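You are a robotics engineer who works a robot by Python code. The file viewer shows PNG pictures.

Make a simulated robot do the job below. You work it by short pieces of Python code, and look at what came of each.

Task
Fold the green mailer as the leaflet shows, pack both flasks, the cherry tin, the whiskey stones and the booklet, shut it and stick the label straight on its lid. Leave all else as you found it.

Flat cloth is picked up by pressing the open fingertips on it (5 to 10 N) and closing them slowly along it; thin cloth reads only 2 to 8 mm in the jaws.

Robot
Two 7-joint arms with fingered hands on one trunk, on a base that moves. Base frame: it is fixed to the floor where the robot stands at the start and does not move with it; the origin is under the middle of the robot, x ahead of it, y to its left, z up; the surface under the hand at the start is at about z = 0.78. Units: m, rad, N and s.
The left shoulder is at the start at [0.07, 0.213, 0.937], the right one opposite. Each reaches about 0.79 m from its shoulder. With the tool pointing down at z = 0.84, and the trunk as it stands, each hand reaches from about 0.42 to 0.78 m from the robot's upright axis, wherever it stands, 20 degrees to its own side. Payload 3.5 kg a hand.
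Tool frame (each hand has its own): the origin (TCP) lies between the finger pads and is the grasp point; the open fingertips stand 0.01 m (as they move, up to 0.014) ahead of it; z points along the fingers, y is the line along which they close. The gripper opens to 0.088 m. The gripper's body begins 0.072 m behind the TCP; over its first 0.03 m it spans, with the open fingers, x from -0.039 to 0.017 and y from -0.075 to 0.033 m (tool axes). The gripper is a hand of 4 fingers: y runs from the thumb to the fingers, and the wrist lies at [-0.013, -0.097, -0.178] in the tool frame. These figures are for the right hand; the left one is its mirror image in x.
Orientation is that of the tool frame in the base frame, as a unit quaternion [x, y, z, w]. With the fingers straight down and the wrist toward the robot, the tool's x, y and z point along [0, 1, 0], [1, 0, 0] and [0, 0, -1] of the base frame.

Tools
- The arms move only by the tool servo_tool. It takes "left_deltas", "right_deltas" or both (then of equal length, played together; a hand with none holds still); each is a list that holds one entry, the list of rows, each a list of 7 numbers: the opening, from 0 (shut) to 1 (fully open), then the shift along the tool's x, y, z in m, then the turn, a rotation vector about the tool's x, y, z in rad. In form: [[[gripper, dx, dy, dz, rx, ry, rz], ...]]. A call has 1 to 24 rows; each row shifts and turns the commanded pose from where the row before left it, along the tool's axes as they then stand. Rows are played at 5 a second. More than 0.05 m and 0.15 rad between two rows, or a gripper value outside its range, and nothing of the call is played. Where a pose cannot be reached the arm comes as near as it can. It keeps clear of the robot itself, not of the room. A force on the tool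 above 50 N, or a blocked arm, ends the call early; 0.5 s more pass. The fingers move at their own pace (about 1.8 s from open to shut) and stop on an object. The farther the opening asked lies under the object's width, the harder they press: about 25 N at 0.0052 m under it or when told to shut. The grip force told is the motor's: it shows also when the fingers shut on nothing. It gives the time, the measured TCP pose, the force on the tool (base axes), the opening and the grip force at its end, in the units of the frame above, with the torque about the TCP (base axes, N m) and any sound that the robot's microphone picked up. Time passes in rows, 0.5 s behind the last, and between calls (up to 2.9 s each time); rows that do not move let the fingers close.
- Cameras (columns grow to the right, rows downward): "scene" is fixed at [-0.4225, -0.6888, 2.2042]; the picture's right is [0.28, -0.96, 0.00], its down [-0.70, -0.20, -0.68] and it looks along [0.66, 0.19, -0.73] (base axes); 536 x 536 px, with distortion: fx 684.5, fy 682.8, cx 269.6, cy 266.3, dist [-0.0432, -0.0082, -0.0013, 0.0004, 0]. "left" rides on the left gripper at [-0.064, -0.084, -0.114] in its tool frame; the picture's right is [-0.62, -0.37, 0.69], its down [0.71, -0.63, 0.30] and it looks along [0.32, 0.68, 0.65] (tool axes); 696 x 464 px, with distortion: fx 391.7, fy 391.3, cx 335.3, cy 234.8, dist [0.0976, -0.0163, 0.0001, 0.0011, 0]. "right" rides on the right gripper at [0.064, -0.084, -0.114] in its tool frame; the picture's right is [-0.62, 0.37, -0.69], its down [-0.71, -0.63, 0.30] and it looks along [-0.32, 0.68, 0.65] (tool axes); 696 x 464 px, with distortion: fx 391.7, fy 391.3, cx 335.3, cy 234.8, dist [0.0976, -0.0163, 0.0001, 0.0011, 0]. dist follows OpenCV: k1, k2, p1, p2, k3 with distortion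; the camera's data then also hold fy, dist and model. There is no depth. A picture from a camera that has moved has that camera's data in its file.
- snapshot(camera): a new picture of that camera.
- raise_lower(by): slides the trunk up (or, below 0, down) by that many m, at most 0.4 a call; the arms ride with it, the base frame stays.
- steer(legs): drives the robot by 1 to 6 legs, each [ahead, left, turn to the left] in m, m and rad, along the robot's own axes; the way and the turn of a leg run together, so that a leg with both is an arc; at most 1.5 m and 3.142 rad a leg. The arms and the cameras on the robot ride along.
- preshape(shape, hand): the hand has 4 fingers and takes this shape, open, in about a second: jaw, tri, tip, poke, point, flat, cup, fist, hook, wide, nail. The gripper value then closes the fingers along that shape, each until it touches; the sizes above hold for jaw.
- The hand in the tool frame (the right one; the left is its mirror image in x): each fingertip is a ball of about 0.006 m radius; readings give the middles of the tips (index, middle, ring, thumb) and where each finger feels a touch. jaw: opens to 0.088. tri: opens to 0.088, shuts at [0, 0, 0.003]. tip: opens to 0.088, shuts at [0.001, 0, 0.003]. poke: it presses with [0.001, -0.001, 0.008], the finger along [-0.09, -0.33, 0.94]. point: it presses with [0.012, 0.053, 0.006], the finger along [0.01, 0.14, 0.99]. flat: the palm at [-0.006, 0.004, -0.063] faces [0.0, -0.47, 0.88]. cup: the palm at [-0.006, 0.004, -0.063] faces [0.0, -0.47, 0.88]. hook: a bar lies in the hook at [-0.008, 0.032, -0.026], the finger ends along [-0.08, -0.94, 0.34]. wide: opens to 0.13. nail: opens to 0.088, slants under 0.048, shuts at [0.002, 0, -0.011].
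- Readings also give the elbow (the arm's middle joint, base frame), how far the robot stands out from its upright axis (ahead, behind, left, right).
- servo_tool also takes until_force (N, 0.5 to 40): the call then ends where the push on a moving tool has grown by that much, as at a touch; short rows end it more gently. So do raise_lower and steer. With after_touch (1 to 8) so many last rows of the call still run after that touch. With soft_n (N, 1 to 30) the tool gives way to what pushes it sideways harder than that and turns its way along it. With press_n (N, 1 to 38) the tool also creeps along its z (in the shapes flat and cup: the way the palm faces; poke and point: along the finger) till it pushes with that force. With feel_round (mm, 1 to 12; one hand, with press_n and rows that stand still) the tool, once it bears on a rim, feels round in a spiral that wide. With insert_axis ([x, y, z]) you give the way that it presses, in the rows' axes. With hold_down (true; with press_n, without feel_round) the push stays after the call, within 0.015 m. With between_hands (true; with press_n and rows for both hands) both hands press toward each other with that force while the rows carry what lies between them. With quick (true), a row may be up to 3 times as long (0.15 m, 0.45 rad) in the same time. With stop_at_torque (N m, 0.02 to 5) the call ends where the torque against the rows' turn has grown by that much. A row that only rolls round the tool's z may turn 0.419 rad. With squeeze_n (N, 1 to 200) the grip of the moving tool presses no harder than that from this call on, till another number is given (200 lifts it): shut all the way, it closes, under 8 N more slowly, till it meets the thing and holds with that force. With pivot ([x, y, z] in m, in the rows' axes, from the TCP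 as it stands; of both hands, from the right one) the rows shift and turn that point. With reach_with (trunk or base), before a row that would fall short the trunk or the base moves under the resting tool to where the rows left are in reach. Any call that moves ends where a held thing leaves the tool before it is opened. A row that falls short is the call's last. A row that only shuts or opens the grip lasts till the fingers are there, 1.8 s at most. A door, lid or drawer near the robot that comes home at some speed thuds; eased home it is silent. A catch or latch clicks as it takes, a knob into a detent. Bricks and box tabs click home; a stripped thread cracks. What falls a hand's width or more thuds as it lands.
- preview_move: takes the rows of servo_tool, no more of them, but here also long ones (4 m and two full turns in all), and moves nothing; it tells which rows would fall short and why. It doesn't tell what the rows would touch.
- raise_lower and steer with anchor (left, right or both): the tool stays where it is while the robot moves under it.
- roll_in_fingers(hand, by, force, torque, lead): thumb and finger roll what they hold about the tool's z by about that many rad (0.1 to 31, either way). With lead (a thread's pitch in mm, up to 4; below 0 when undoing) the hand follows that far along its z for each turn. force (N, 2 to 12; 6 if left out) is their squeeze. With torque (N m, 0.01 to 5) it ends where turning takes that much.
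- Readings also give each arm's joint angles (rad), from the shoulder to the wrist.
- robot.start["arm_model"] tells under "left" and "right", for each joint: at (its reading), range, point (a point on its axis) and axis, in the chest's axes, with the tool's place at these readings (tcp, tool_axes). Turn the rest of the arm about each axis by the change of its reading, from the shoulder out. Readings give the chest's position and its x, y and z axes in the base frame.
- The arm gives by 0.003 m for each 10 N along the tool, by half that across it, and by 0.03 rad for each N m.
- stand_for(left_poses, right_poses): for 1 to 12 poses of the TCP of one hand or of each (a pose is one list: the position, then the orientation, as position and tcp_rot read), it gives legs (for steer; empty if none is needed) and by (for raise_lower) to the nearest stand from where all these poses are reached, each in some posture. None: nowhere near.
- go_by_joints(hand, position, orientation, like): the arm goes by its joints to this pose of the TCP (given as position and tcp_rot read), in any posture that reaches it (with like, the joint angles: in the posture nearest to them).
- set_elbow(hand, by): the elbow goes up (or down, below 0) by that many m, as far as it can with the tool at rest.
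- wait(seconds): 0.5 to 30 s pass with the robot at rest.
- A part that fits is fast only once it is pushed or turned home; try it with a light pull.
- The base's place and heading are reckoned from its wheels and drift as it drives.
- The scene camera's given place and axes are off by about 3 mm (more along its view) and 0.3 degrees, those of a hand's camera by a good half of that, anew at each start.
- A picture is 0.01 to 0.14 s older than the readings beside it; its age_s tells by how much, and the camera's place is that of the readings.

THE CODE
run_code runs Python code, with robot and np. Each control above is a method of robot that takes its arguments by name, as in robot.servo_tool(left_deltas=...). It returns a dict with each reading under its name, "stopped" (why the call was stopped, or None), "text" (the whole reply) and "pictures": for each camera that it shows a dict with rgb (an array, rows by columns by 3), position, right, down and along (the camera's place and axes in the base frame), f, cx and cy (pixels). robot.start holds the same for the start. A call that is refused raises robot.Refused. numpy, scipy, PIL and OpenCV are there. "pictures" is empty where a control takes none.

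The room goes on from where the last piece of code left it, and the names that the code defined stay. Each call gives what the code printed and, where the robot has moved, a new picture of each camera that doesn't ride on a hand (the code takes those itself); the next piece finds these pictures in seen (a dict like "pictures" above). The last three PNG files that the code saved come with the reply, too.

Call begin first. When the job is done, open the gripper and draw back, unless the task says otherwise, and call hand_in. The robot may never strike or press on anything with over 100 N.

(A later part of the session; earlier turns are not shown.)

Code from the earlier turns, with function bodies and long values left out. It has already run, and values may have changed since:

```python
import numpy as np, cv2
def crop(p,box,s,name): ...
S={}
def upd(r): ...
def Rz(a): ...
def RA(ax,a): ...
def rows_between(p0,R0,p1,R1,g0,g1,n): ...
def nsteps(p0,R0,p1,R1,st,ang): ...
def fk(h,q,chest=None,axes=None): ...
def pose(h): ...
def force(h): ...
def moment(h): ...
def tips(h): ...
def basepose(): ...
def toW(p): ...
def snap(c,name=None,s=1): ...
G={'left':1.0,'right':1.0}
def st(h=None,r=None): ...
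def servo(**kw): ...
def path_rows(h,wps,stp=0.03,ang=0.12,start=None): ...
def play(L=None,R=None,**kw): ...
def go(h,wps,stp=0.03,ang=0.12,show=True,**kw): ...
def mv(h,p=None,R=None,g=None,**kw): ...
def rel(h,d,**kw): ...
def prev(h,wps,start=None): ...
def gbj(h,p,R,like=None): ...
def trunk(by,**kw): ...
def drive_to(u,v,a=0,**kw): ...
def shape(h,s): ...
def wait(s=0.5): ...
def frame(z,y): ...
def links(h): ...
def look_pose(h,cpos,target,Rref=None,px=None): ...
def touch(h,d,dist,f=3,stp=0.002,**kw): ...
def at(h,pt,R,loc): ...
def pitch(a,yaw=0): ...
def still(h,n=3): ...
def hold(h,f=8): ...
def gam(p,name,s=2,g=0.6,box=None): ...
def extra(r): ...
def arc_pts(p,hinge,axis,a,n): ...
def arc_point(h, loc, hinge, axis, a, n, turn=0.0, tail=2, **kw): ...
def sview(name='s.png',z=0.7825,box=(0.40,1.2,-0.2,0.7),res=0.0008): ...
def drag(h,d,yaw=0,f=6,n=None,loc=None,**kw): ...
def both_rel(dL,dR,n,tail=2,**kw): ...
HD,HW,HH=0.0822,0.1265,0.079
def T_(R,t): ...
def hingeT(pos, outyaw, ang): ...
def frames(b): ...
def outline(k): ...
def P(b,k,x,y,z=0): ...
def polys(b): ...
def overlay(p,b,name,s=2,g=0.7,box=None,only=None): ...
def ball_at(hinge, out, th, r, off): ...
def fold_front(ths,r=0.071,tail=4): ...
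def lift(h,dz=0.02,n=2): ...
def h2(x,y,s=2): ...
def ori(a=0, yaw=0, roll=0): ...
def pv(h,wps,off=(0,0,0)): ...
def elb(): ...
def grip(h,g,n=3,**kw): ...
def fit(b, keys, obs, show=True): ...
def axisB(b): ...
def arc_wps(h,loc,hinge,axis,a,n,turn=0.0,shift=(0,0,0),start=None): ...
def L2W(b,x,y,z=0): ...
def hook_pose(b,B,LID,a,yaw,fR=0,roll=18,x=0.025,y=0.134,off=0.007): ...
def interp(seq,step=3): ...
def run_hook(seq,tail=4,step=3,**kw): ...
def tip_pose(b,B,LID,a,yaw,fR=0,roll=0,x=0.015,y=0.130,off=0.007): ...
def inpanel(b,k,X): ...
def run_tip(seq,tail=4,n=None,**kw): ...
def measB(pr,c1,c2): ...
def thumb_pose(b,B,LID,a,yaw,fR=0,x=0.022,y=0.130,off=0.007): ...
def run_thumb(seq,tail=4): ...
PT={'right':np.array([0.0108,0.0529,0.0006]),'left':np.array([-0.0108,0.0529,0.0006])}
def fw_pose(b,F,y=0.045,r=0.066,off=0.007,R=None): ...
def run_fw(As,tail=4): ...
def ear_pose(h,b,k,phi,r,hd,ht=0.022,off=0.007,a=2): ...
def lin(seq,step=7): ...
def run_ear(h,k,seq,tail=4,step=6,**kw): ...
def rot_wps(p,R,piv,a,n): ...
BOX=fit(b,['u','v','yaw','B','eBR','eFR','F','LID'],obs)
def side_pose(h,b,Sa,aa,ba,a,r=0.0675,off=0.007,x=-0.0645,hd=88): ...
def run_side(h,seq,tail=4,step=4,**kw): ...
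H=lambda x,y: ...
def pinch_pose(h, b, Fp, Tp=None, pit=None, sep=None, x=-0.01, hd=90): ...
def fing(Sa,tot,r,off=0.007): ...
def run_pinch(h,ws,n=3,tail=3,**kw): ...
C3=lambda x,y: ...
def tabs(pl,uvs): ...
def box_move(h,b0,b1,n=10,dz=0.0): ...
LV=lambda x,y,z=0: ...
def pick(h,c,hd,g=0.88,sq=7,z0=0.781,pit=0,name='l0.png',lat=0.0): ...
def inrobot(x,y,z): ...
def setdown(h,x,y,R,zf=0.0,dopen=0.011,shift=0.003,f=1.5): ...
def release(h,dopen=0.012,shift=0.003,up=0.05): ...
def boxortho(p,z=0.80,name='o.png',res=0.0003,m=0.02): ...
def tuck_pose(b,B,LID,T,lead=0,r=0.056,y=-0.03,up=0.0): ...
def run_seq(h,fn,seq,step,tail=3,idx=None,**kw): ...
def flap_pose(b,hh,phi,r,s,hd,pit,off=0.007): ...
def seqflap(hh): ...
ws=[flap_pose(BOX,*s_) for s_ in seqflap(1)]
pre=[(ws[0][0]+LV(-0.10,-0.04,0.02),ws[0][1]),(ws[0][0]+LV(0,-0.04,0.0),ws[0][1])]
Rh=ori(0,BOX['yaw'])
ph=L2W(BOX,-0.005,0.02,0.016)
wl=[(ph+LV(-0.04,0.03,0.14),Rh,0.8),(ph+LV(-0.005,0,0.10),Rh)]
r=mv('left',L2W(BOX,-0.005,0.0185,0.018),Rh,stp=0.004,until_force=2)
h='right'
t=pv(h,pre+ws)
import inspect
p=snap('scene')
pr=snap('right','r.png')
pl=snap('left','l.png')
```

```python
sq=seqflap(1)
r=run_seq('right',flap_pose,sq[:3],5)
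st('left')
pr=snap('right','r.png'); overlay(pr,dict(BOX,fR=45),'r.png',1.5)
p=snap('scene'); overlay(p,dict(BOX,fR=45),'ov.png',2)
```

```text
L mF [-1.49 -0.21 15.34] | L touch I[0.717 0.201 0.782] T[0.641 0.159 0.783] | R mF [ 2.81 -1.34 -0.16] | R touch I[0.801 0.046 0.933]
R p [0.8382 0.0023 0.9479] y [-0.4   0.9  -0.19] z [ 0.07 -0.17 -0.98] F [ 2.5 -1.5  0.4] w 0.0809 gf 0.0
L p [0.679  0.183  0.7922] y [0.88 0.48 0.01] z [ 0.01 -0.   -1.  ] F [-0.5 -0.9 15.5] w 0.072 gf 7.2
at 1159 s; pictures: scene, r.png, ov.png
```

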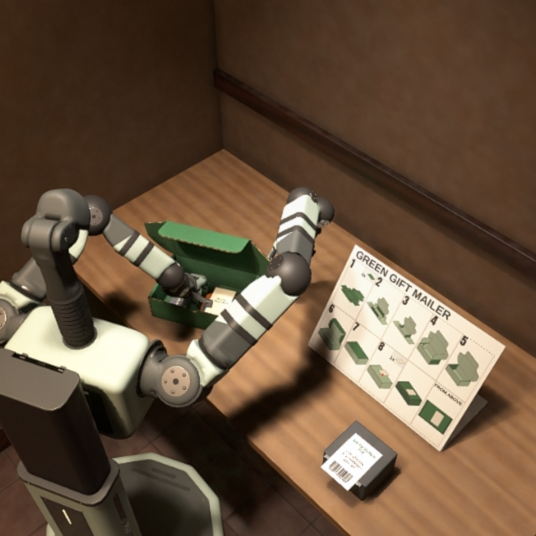

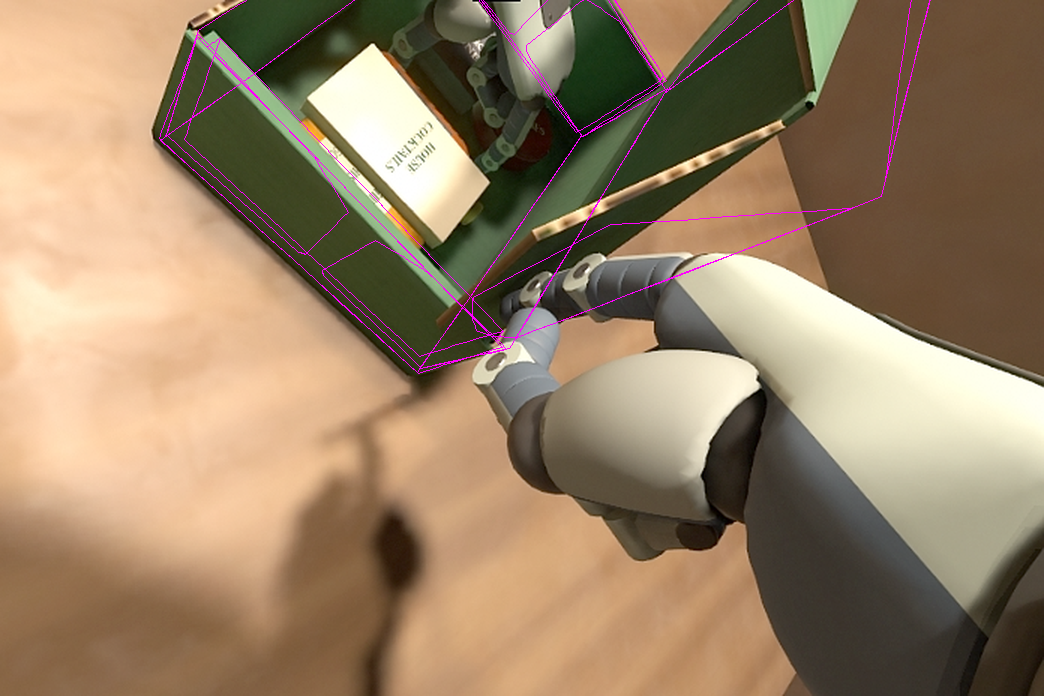

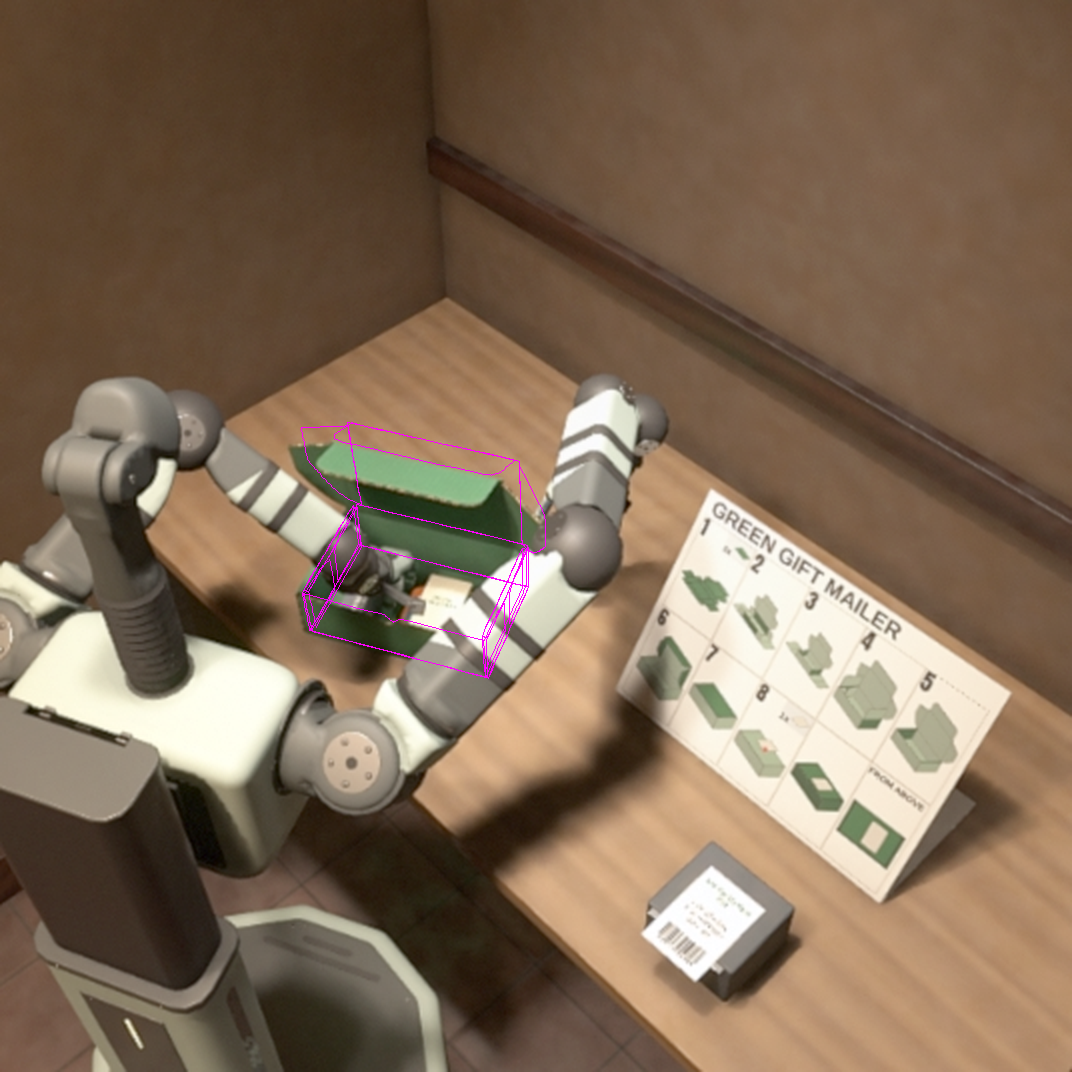

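```python
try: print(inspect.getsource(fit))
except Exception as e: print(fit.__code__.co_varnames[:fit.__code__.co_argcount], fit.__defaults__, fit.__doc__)
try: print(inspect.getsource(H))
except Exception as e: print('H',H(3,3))
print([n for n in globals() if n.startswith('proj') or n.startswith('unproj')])
print(P(BOX,'LID',0.16,-0.1165), P(BOX,'fR',0,0.153), P(BOX,'fR',0.07,0.129))
```

```text
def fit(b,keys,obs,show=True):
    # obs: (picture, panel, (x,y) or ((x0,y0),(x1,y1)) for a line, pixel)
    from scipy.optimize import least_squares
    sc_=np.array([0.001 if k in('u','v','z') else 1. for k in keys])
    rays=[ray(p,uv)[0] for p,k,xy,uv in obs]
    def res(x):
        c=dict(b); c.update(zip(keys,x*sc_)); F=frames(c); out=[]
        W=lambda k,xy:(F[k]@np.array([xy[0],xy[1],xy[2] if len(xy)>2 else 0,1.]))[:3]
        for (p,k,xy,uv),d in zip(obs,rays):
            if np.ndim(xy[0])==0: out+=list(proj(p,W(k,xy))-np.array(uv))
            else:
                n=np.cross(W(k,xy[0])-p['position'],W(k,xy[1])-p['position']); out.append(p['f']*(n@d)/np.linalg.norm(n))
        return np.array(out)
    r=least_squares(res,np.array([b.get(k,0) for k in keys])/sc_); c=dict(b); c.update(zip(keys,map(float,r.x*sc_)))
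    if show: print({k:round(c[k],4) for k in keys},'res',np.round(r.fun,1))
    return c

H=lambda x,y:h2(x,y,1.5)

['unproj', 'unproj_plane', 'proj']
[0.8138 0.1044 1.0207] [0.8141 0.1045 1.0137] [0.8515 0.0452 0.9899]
at 1159 s; pictures: none, as the robot has not moved
```

```python
obs=[(pr,'fR',(0,0.153),H(785,122)),(pr,'fR',(0.07,0.129),H(535,233)),(pr,'LID',(0.16,-0.1165),H(812,103))]
b2=fit(dict(BOX,LID=25,fR=25),['LID','fR'],obs)
overlay(pr,b2,'r.png',1.5)
overlay(p,b2,'ov.png',2)
print(inpanel(b2,'fR',np.array([0.801,0.046,0.933])))
```

```text
{'LID': 17.5024, 'fR': 30.7718} res [-2.3  3.6 -0.   0.  -4.1  3.5]
[0.0528 0.0811 0.0002]
at 1159 s; pictures: r.png, ov.png
```

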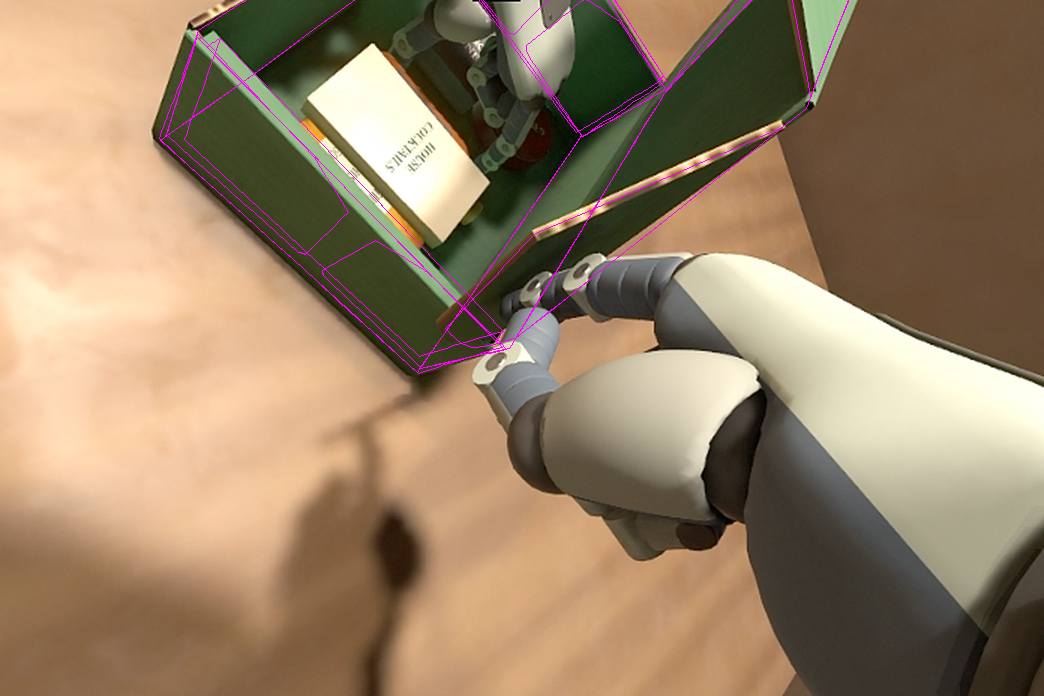

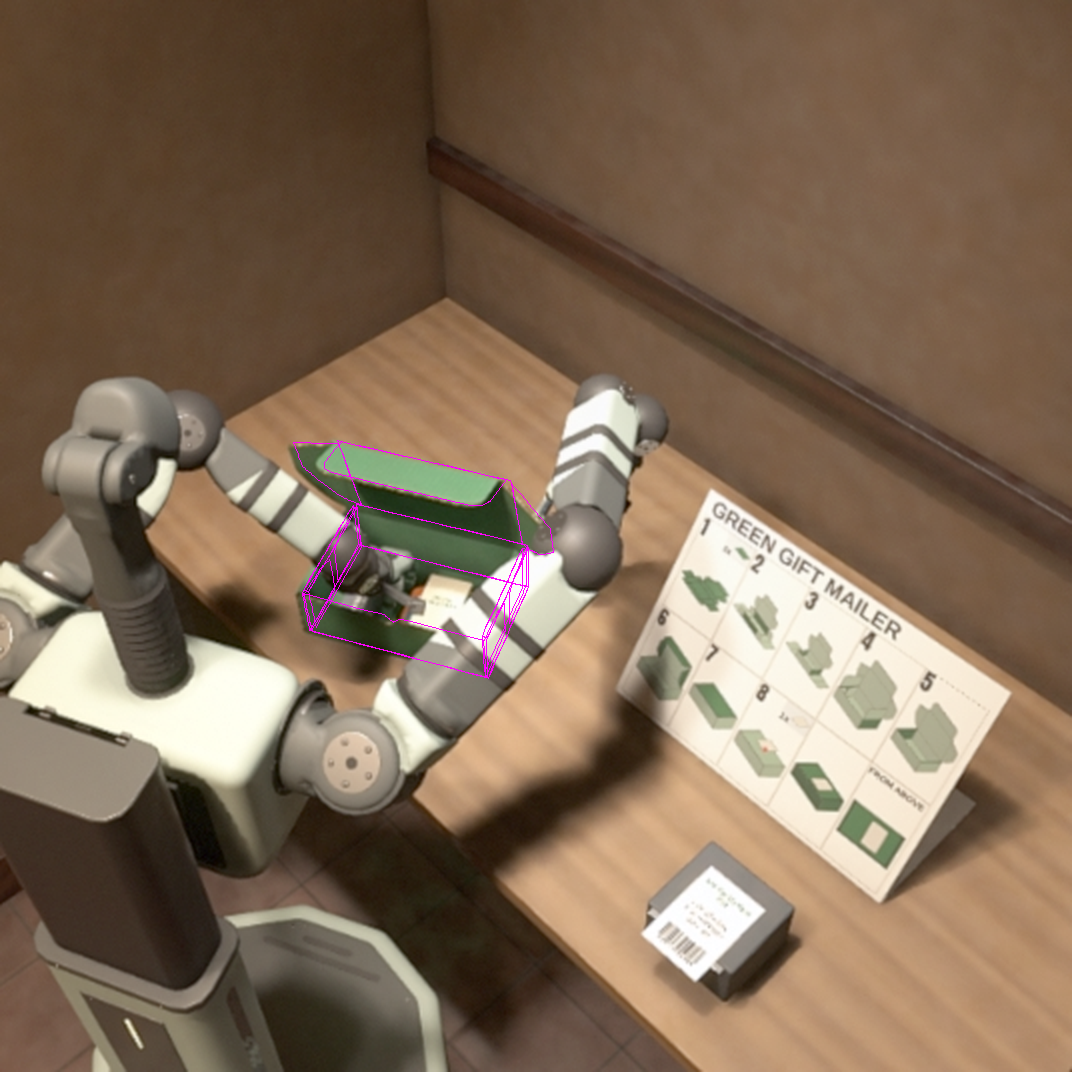

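```python
r=run_seq('right',flap_pose,[sq[2],(1,75,0.062,0.08,82,-2)],4)
pr=snap('right'); overlay(pr,dict(BOX,fR=70,LID=10),'r0.png',1.5)
print(links('right')[-3:])
```

```text
L mF [-0.98 -0.21 14.92] | L touch I[0.717 0.201 0.783] T[0.64  0.16  0.783] | R mF [ 2.65 -1.39 -0.12] | R touch I[0.77  0.062 0.936]
R p [0.805  0.0137 0.9404] y [-0.35  0.94 -0.03] z [ 0.01 -0.02 -1.  ] F [ 2.4 -1.6 -0.5] w 0.0 gf 0.0
[[ 0.8029 -0.0799  1.1798]
 [ 0.8463 -0.0693  1.1229]
 [ 0.8352 -0.0394  1.0782]]
at 1161 s; pictures: scene, r0.png
```

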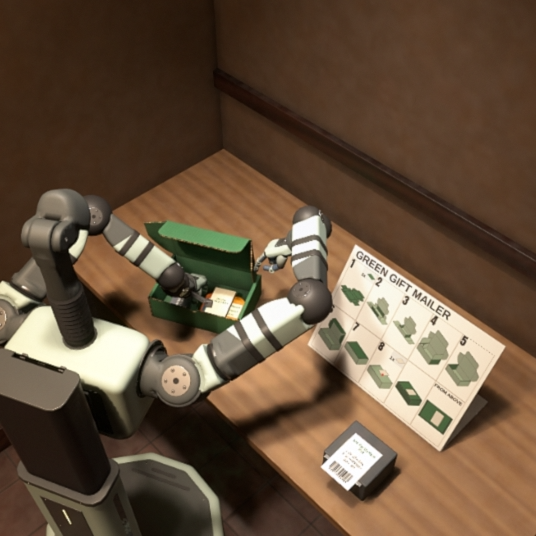

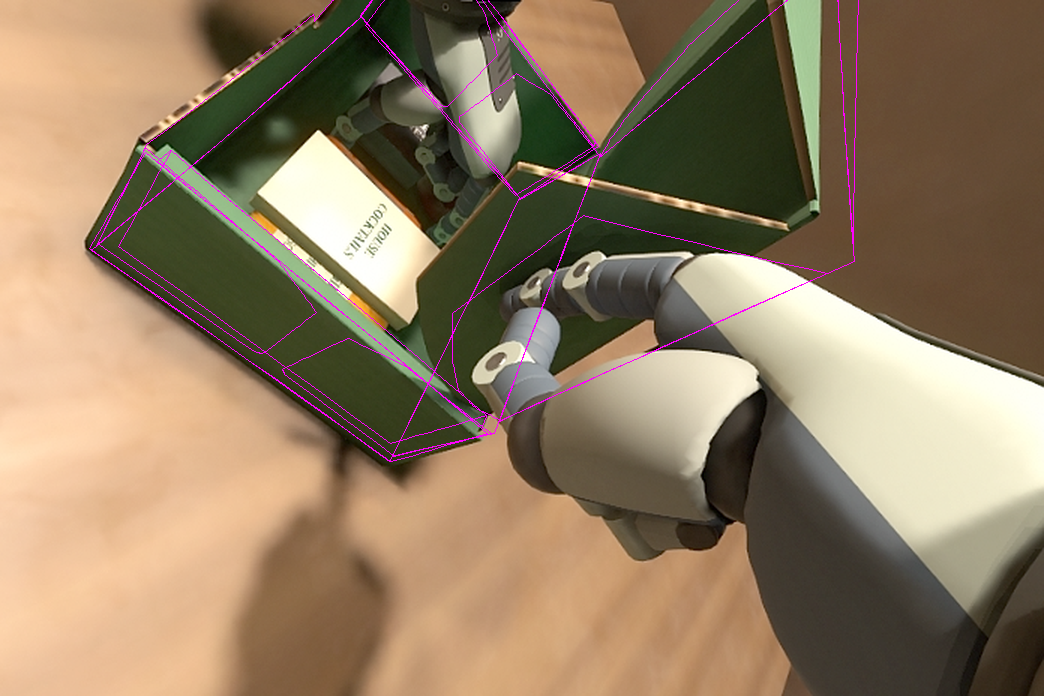

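```python
obs=[(pr,'fR',(0,0.153),H(790,227)),(pr,'fR',(0.07,0.129),H(520,165)),(pr,'LID',(0.16,-0.1165),H(818,208))]
b2=fit(dict(BOX,LID=17,fR=70),['LID','fR'],obs)
tp=pose('right')[0]+pose('right')[1].apply(PT['right']); print(tp, inpanel(b2,'fR',tp))
for phi,L in [(80,14),(92,12),(97,12)]:
    print(phi,L,P(dict(BOX,LID=L,fR=phi),'fR',0.052,0.08,-0.007))
print(P(dict(BOX,fR=92),'fR',0.058,0.08,-0.007))
```

```text
{'LID': 16.7685, 'fR': 78.8874} res [-3.7  4.3  0.7  0.1 -6.2  6.5]
[0.7764 0.0594 0.9384] [ 0.0452  0.0895 -0.0133]
80 14 [0.7715 0.0634 0.9304]
92 12 [0.7666 0.0729 0.9323]
97 12 [0.7642 0.0768 0.9322]
[0.7681 0.074  0.9382]
at 1161 s; pictures: none, as the robot has not moved
```

```python
p0,R0=pose('right')
mv('right',p0+LV(-0.002,0.014,-0.001),R0,stp=0.003)
pr=snap('right'); overlay(pr,dict(BOX,fR=95,LID=15),'r0.png',1.5)
```

```text
L touch I[0.717 0.201 0.782] T[0.64  0.16  0.783] | R touch I[0.764 0.075 0.941]
R p [0.7967 0.0247 0.9402] y [-0.35  0.94 -0.02] z [ 0.01 -0.02 -1.  ] F [ 1.7 -1.8  0.8] w 0.0806 gf 0.1
at 1162 s; pictures: scene, r0.png
```

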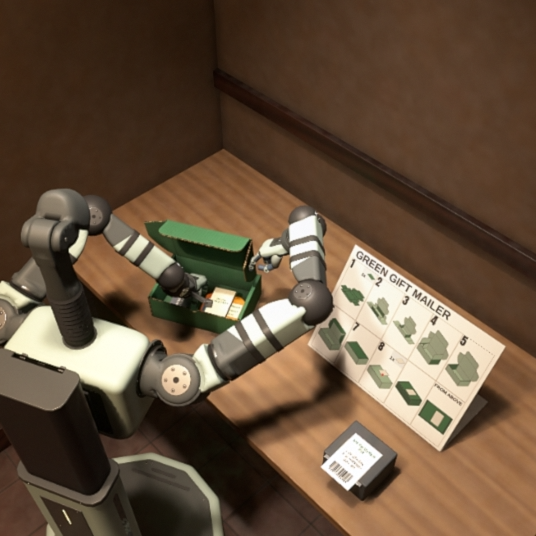

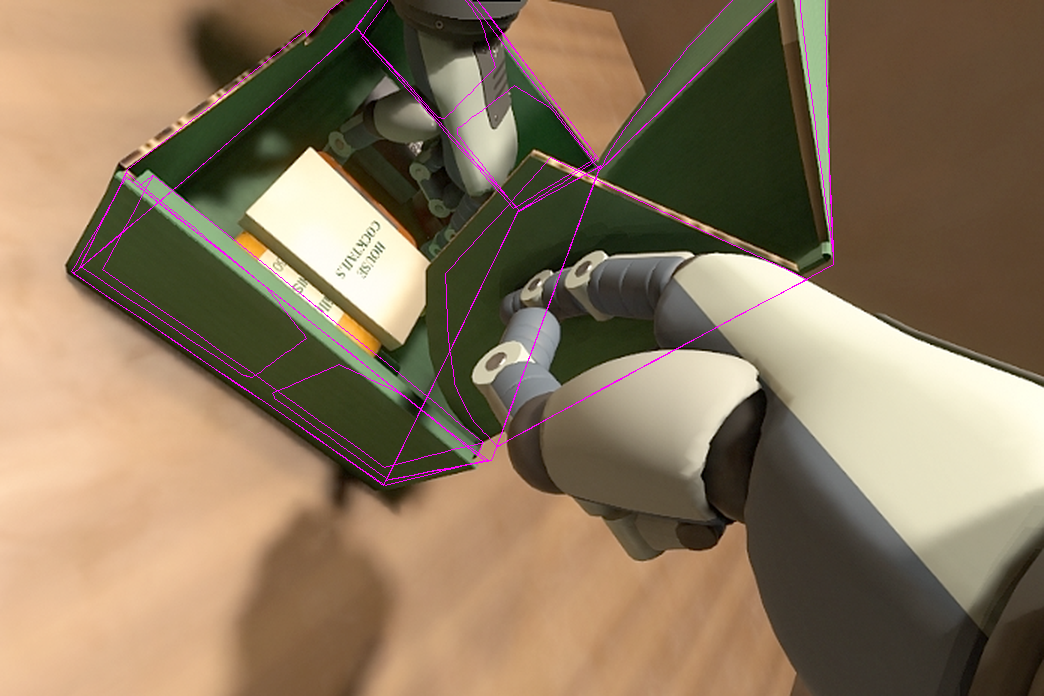

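```python
p0,R0=pose('right')
mv('right',p0+LV(0.012,-0.055,0.004),R0,stp=0.006)
pr=snap('right'); overlay(pr,dict(BOX,fR=58,LID=7),'r0.png',1.5)
print(links('right')[-3:])
```

```text
L touch I[0.718 0.201 0.782] T[0.641 0.16  0.783]
R p [ 0.8316 -0.0188  0.946 ] y [-0.35  0.94 -0.02] z [ 0.01 -0.02 -1.  ] F [ 0.  -0.8 -0.9] w 0.0806 gf 0.0
[[ 0.8299 -0.0975  1.1832]
 [ 0.8747 -0.1019  1.1266]
 [ 0.8636 -0.072   1.0819]]
at 1165 s; pictures: scene, r0.png
```

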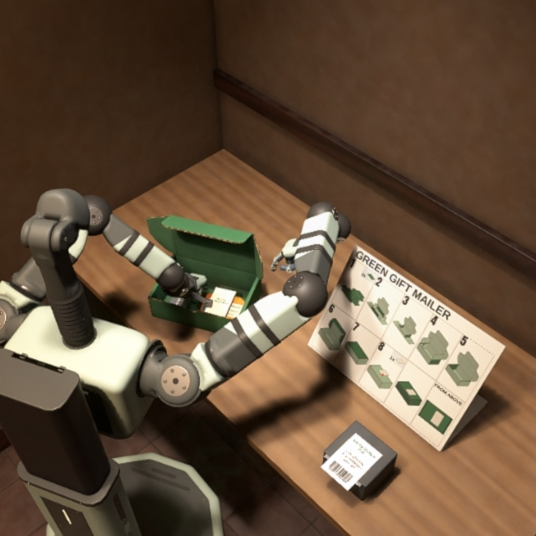

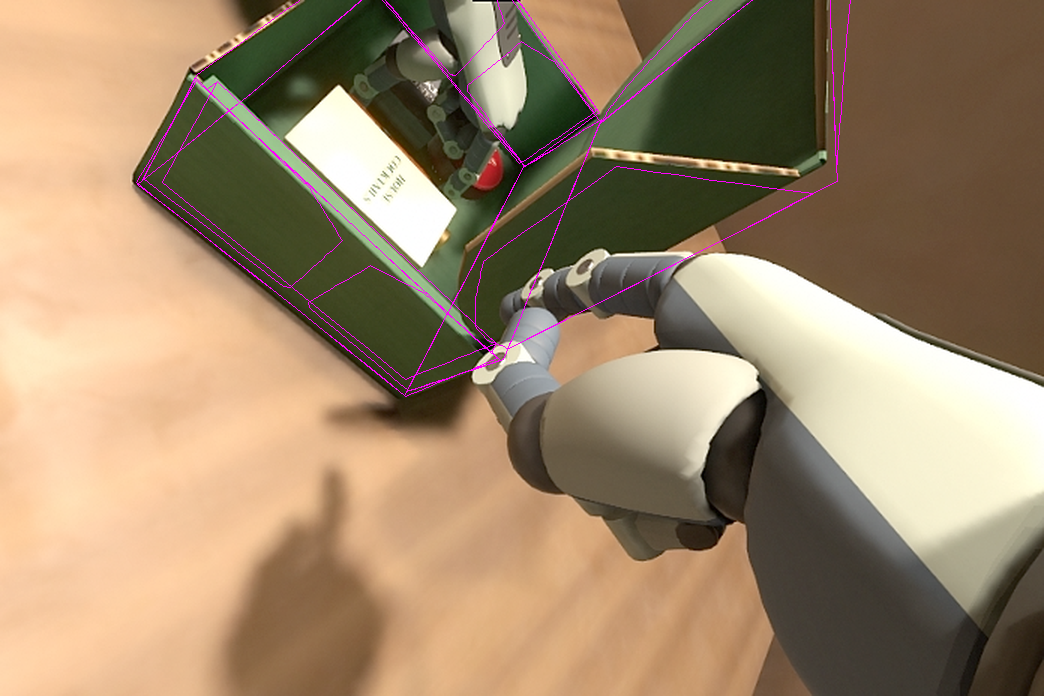

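```python
obs=[(pr,'fR',(0,0.153),H(797,173)),(pr,'fR',(0.07,0.129),H(592,153)),(pr,'LID',(0.16,-0.1165),H(824,157)),
     (pr,'base',(-HD,-HW),H(133,181)),(pr,'base',(HD,-HW),H(403,397))]
b2=fit(dict(BOX,LID=9,fR=58),['u','v','LID','fR'],obs)
overlay(pr,b2,'r0.png',1.5)
print(tips('left')); print([inpanel(b2,'base',t) for t in tips('left')])
print(Rh.as_quat(), ph)
print(elb())
```

```text
{'u': 0.6865, 'v': 0.168, 'LID': 9.7953, 'fR': 57.4316} res [ 0.7  0.1 -0.7  0.1 -2.   1.8  0.7 -0.1 -0.5 -2.4]
[[0.713  0.2018 0.7887]
 [0.6734 0.1903 0.842 ]
 [0.6649 0.1993 0.8474]
 [0.6439 0.1639 0.789 ]]
[array([0.0393, 0.0171, 0.0067]), array([-0.0009,  0.0258,  0.06  ]), array([-0.0041,  0.0378,  0.0654]), array([-0.0395,  0.0166,  0.007 ])]
[0.5121 0.859  0.     0.    ] [0.6741 0.184  0.798 ]
elbows [0.476 0.273 1.181] [ 0.644 -0.217  1.178]
None
at 1165 s; pictures: r0.png
```

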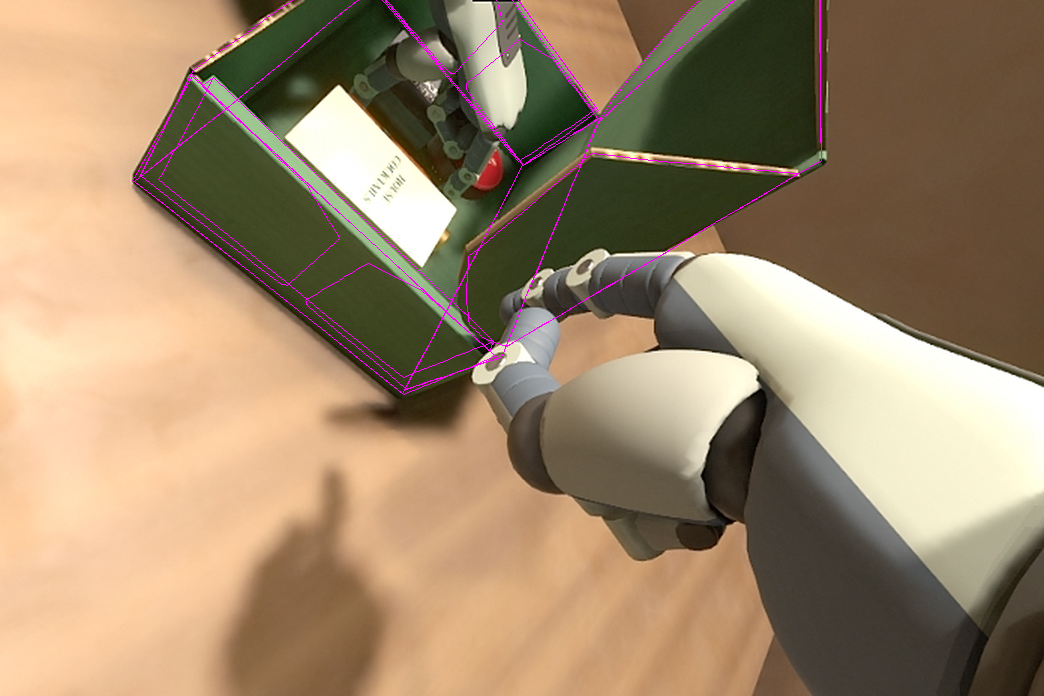

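```python
BOX=dict(b2)
print('tuck edge',inpanel(BOX,'base',P(BOX,'T',0.074,0)),'crease',inpanel(BOX,'base',P(BOX,'T',0,0)))
pR,RR=pose('right')
# right: up and toward the front
w1=[(pR+LV(-0.06,0.0,0.03),RR),(L2W(-0.10,-0.22,0.20) if False else P(BOX,'base',-0.10,-0.20,0.20),ori(0,BOX['yaw']+25))]
print(pv('right',w1))
pL,RL=pose('left')
w2=[(pL+LV(-0.0,0,0.05),RL),(pL+LV(-0.02,0,0.095),RL),(pL+LV(-0.08,0.03,0.13),RL)]
print(pv('left',w2))
print(links('left'))
```

```text
tuck edge [0.0007 0.     0.2653] crease [0.0695 0.     0.2379]
every row is in reach
every row is in reach
[[0.2396 0.1938 1.048 ]
 [0.2109 0.2549 1.0482]
 [0.2862 0.2648 1.0936]
 [0.4752 0.2691 1.1817]
 [0.5583 0.1236 1.0338]
 [0.584  0.1456 0.9699]
 [0.6136 0.1615 0.9263]]
at 1165 s; pictures: scene
```

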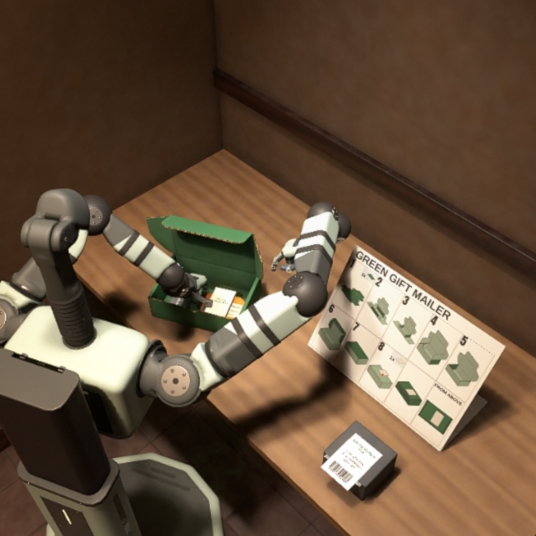

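```python
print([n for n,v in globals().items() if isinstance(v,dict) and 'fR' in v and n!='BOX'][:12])
for n,v in list(globals().items()):
    if isinstance(v,dict) and 'fR' in v and not np.isscalar(v['fR']): print(n, v['fR'])
go('right',w1)
go('left',w2,stp=0.015)
elb()
```

```text
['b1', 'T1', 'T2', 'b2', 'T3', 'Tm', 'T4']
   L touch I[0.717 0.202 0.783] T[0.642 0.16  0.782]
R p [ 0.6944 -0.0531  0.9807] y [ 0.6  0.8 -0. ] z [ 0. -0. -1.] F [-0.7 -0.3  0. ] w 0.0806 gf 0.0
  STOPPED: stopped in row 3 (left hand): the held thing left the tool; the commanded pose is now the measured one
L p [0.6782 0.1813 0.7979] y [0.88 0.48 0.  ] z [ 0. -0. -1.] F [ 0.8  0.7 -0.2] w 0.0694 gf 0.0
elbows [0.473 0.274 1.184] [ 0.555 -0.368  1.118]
at 1168 s; pictures: scene
```

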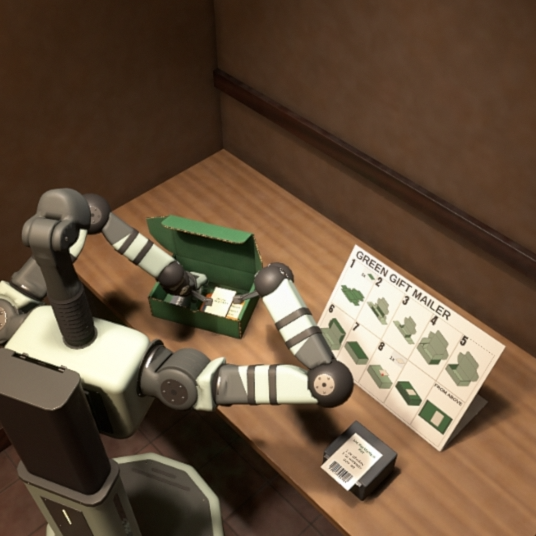

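```python
go('left',w2,stp=0.015)
elb()
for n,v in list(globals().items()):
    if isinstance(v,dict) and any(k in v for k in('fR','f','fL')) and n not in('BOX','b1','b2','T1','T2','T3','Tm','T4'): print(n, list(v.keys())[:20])
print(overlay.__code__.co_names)
pl=snap('left','l.png')
```

```text
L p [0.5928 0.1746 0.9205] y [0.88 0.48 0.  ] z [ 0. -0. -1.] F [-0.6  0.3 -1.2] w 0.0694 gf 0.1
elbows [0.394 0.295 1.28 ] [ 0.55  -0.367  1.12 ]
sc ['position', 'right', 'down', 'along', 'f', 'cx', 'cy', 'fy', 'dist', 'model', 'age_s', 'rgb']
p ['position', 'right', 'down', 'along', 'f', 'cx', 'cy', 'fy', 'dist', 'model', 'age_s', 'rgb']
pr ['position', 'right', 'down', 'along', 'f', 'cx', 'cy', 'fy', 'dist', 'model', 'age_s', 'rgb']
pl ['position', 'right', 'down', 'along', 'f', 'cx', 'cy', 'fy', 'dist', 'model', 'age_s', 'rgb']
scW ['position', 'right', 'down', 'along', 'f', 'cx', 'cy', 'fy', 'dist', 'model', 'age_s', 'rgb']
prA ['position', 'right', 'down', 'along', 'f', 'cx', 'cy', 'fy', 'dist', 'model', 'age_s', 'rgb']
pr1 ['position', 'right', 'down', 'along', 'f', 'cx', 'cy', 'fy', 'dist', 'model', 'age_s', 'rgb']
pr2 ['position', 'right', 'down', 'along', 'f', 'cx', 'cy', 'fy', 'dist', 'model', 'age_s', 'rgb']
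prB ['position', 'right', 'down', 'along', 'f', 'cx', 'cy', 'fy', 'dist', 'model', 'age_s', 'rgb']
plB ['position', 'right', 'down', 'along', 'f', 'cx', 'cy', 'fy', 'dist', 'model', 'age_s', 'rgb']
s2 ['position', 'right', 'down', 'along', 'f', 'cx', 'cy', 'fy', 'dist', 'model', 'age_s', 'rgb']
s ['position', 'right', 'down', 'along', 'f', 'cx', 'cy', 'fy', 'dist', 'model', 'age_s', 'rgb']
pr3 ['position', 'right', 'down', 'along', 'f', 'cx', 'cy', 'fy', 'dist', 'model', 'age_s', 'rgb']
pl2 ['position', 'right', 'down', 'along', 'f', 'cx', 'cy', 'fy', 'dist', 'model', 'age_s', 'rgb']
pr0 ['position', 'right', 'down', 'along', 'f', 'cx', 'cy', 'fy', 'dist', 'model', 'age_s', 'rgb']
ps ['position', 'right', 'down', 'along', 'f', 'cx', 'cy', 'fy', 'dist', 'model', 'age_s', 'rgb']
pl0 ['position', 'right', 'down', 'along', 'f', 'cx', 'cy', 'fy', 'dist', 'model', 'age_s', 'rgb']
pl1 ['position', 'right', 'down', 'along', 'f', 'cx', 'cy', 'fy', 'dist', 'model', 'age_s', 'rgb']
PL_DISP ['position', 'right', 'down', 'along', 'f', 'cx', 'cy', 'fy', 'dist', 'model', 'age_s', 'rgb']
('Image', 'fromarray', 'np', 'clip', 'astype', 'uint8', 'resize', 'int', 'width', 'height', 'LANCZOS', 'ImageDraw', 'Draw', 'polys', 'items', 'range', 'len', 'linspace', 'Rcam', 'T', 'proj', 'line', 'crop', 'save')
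at 1172 s; pictures: scene, l.png
```

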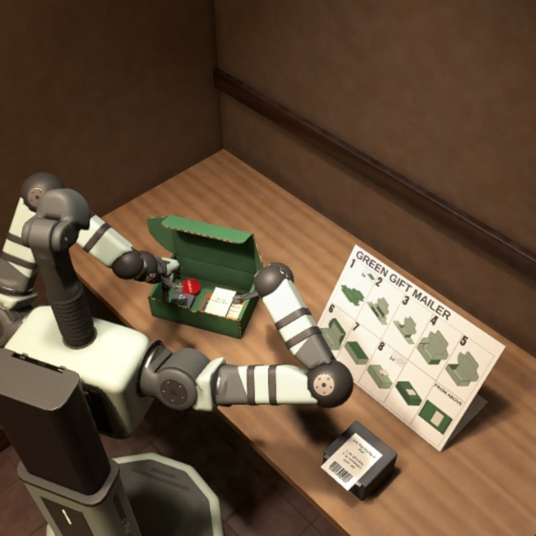

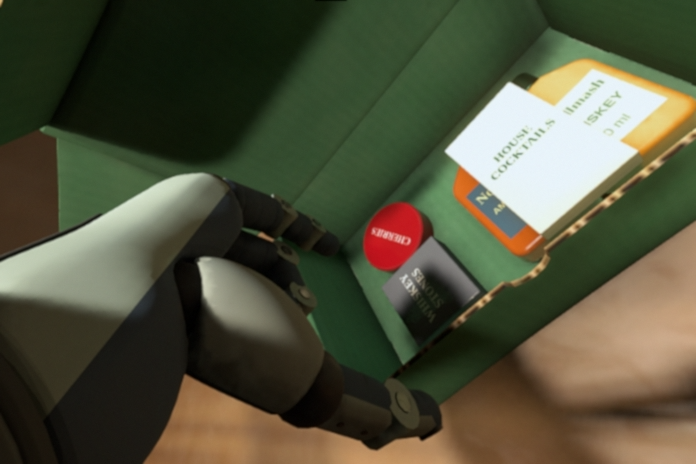

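```python
po=polys(BOX); print(np.round([inpanel(BOX,'fL',q) for q in po['fL']],4))
for L in (10,15,20,25,30):
    out=[]
    for phi in (30,45,60,75,85):
        b=dict(BOX,LID=L,fL=phi); q=polys(b)['fL']
        pts=np.concatenate([np.linspace(q[i],q[(i+1)%len(q)],20) for i in range(len(q))])
        loc=np.array([inpanel(b,'base',x) for x in pts]); m=(loc[:,1]>0.1187)&(loc[:,0]<HD)
        out.append(round(loc[m,2].min()-0.079,4) if m.any() else None)
    print(L,out)
pr=snap('right','r.png')
```

```text
[[-0.    -0.001  0.   ]
 [ 0.018 -0.006 -0.   ]
 [ 0.035 -0.018  0.   ]
 [ 0.052 -0.04   0.   ]
 [ 0.07  -0.068  0.   ]
 [ 0.07  -0.129  0.   ]
 [-0.    -0.153 -0.   ]]
10 [np.float64(0.0029), np.float64(0.0021), np.float64(0.0019), np.float64(0.0023), np.float64(0.0085)]
15 [np.float64(0.0023), np.float64(0.0017), np.float64(0.0014), np.float64(0.0015), np.float64(0.0061)]
20 [np.float64(0.0019), np.float64(0.0012), np.float64(0.0009), np.float64(0.0007), np.float64(0.0037)]
25 [np.float64(0.0014), np.float64(0.0008), np.float64(-0.0003), np.float64(-0.0009), np.float64(0.0012)]
30 [np.float64(0.001), np.float64(-0.0005), np.float64(-0.0017), np.float64(-0.0025), np.float64(-0.0013)]
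at 1172 s; pictures: r.png
```

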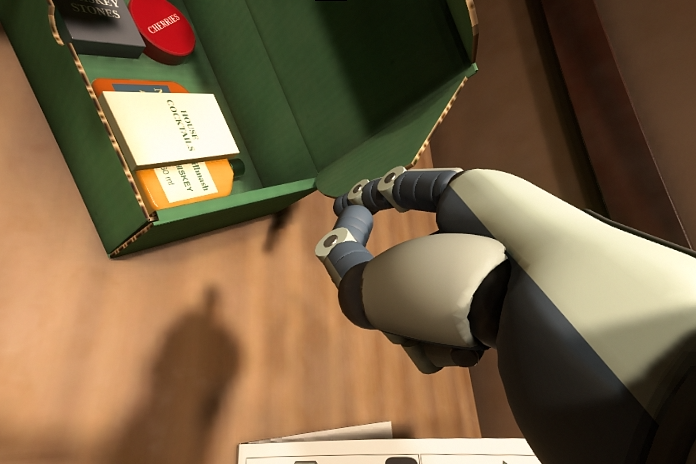

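```python
boxortho(pl,z=0.782+0.034,name='o1.png'); boxortho(pr,z=0.782+0.034,name='o2.png')
```

```text
at 1172 s; pictures: o1.png, o2.png
```

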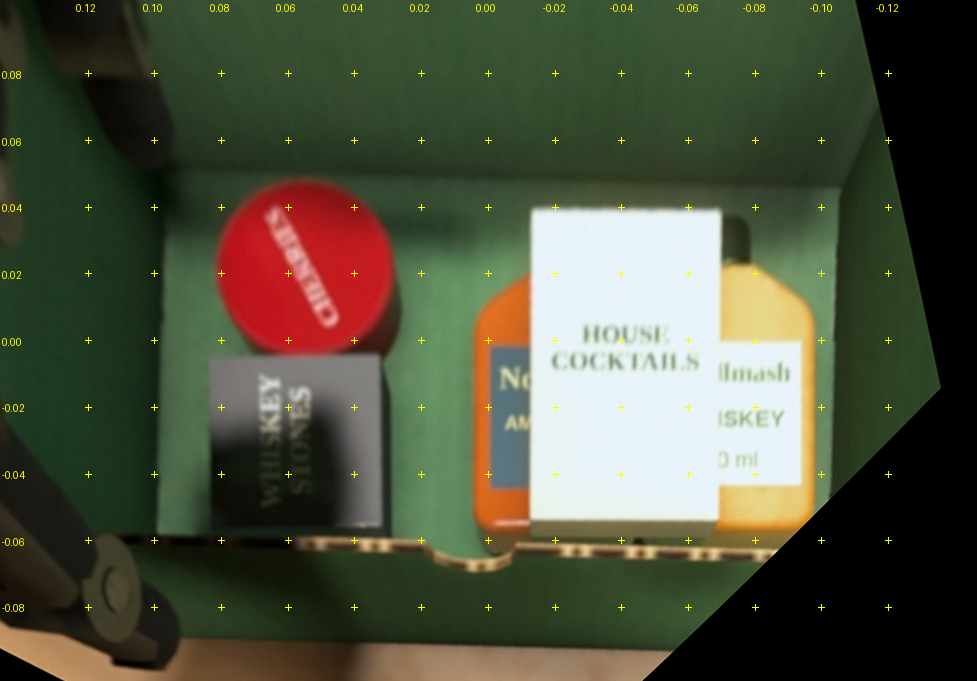

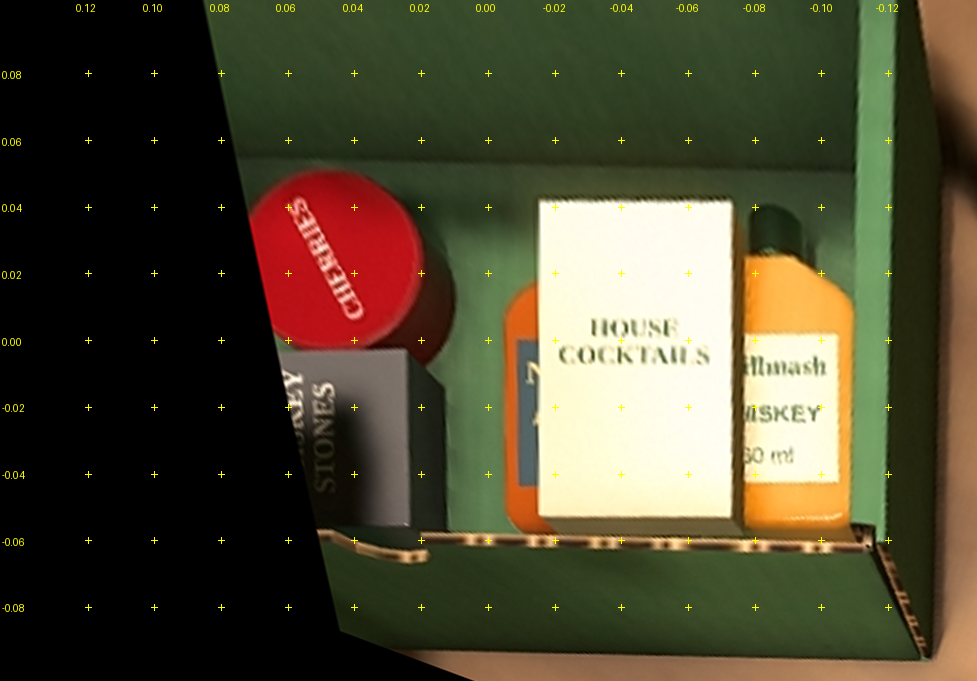

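```python
def seqflapL(): return [(-1,-22,0.058,0.068,90,-20),(-1,0,0.058,0.068,90,-20),(-1,45,0.060,0.068,86,-10),(-1,75,0.062,0.068,82,-2),(-1,92,0.060,0.068,80,2)]
sl=seqflapL()
p0,R0=flap_pose(BOX,*sl[0])
wl=[(P(BOX,'base',-0.10,0.17,0.17),ori(0,BOX['yaw']-40)),(p0+LV(-0.10,0.04,0.02),R0),(p0+LV(0,0.04,0),R0),(p0,R0)]
print(pv('left',wl))
print(pv('left',wl+[flap_pose(BOX,*s_) for s_ in sl[1:]]))
print([np.round(inpanel(BOX,'base',w[0]),3) for w in wl])
print([np.round(w[0]+w[1].apply([0.013,-0.097,-0.178]),3) for w in wl])
```

```text
left hand would fall short: row 1 (row 1: joint 4 at its end (1 is at the shoulder); short by 0.017 m and 0.087 rad; another posture of the arm reaches the last pose; with reach_with the robot looks for a place from which the rows
left hand would fall short: row 1 (row 1: joint 4 at its end (1 is at the shoulder); short by 0.017 m and 0.087 rad; another posture of the arm reaches the last pose; with reach_with the robot looks for a place from which the rows
[array([-0.1 ,  0.17,  0.17]), array([0.018, 0.257, 0.188]), array([0.118, 0.257, 0.168]), array([0.118, 0.217, 0.168])]
[array([0.425, 0.302, 1.13 ]), array([0.577, 0.436, 1.171]), array([0.665, 0.483, 1.151]), array([0.684, 0.448, 1.151])]
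at 1172 s; pictures: scene
```

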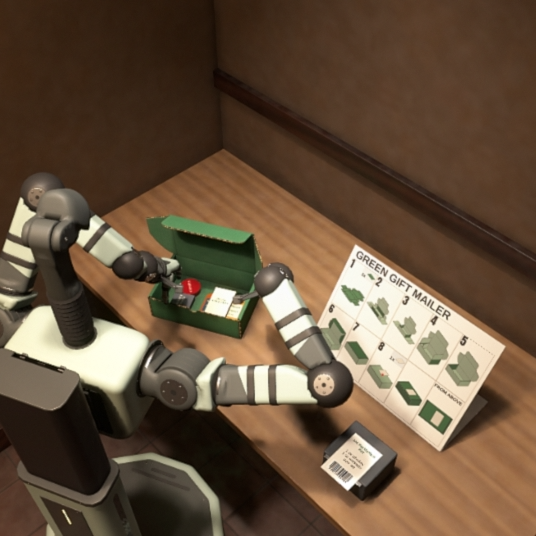

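```python
wl=[(P(BOX,'base',-0.065,0.15,0.14),ori(0,BOX['yaw']-45)),(P(BOX,'base',-0.02,0.24,0.16),ori(-10,BOX['yaw']-80)),(p0+LV(-0.08,0.04,0.0),R0),(p0+LV(0,0.04,0),R0),(p0,R0)]
a=pv('left',wl+[flap_pose(BOX,*s_) for s_ in sl[1:]]); print(a)
if a.startswith('every'):
    go('left',wl[:2]); elb()
    shape('left','point'); G['left']=1.0
    st('left'); print(links('left'))
```

```text
every row is in reach
L p [0.5535 0.3679 0.943 ] y [ 0.61 -0.77 -0.17] z [-0.1   0.14 -0.98] F [-0.4 -0.3 -0.1] w 0.0694 gf 0.0
elbows [0.263 0.503 1.203] [ 0.555 -0.369  1.12 ]
L p [0.5544 0.3672 0.9443] y [ 0.61 -0.77 -0.17] z [-0.1   0.14 -0.99] F [-0.2 -0.5  1.2] w 0.0 gf 0.2
[[0.2394 0.1946 1.0472]
 [0.2107 0.2557 1.0473]
 [0.2184 0.331  1.0932]
 [0.2649 0.5022 1.2029]
 [0.4716 0.4182 1.1894]
 [0.5207 0.4238 1.1366]
 [0.5365 0.4044 1.0876]]
at 1176 s; pictures: scene
```

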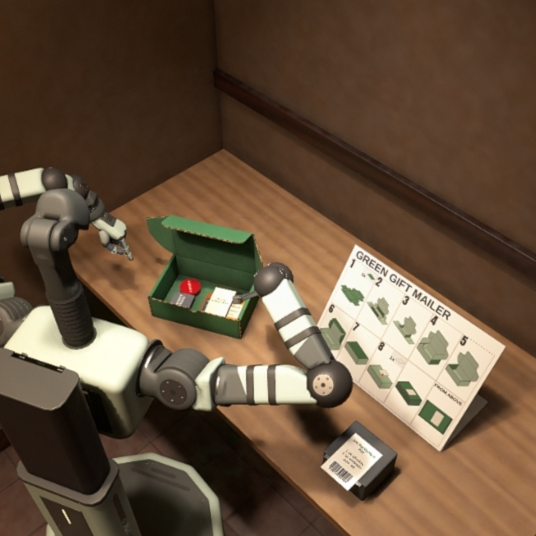

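```python
print(G)
go('left',wl[2:4]); elb()
shape('right','tip')
Rh=ori(0,BOX['yaw'])
wr=[(P(BOX,'base',-0.085,-0.03,0.14),Rh,0.8),(P(BOX,'base',-0.025,0.0165,0.105),Rh,0.8),(P(BOX,'base',-0.005,0.0165,0.065),Rh,0.8)]
a=pv('right',[w[:2] for w in wr]+[(P(BOX,'base',-0.005,0.0165,0.01),Rh)]); print(a)
if a.startswith('every'):
    go('right',wr,stp=0.02)
    print([np.round(inpanel(BOX,'base',t),4) for t in tips('right')])
    pr=snap('right','r.png')
```

```text
{'left': 1.0, 'right': 1.0}
L p [0.6677 0.4519 0.9492] y [ 0.45 -0.82 -0.34] z [-0.16  0.31 -0.94] F [0.2 0.  0.5] w 0.0 gf 0.0
elbows [0.401 0.417 1.213] [ 0.55  -0.368  1.116]
right hand would fall short: row 1 (row 1: joint 4 at its end (1 is at the shoulder); short by 0.093 m and 0.209 rad; another posture of the arm reaches the last pose; with reach_with the robot looks for a place from which the row
at 1180 s; pictures: scene
```

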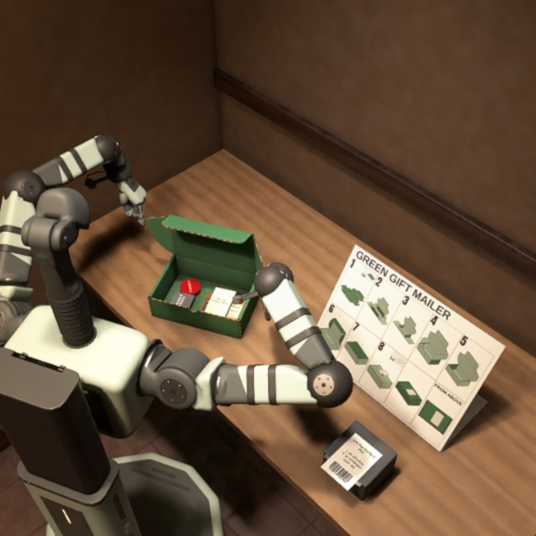

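```python
for dh,ro,pi in [(0,-15,0),(0,-25,0),(10,-15,0),(10,-25,0),(15,0,0),(20,-15,0),(10,-15,-10),(0,0,-15),(10,-20,-15),(25,0,0)]:
    Rh=ori(pi,BOX['yaw']+dh,ro)
    wr=[(P(BOX,'base',-0.06,-0.06,0.13),Rh),(P(BOX,'base',-0.02,0.01,0.10),Rh),(P(BOX,'base',-0.005,0.0165,0.065),Rh),(P(BOX,'base',-0.005,0.0165,0.01),Rh)]
    print(dh,ro,pi,pv('right',wr)[:150])
```

```text
0 -15 0 every row is in reach
0 -25 0 every row is in reach
10 -15 0 every row is in reach
10 -25 0 every row is in reach
15 0 0 every row is in reach
20 -15 0 every row is in reach
10 -15 -10 every row is in reach
0 0 -15 every row is in reach
10 -20 -15 every row is in reach
25 0 0 every row is in reach
at 1186 s; pictures: scene
```

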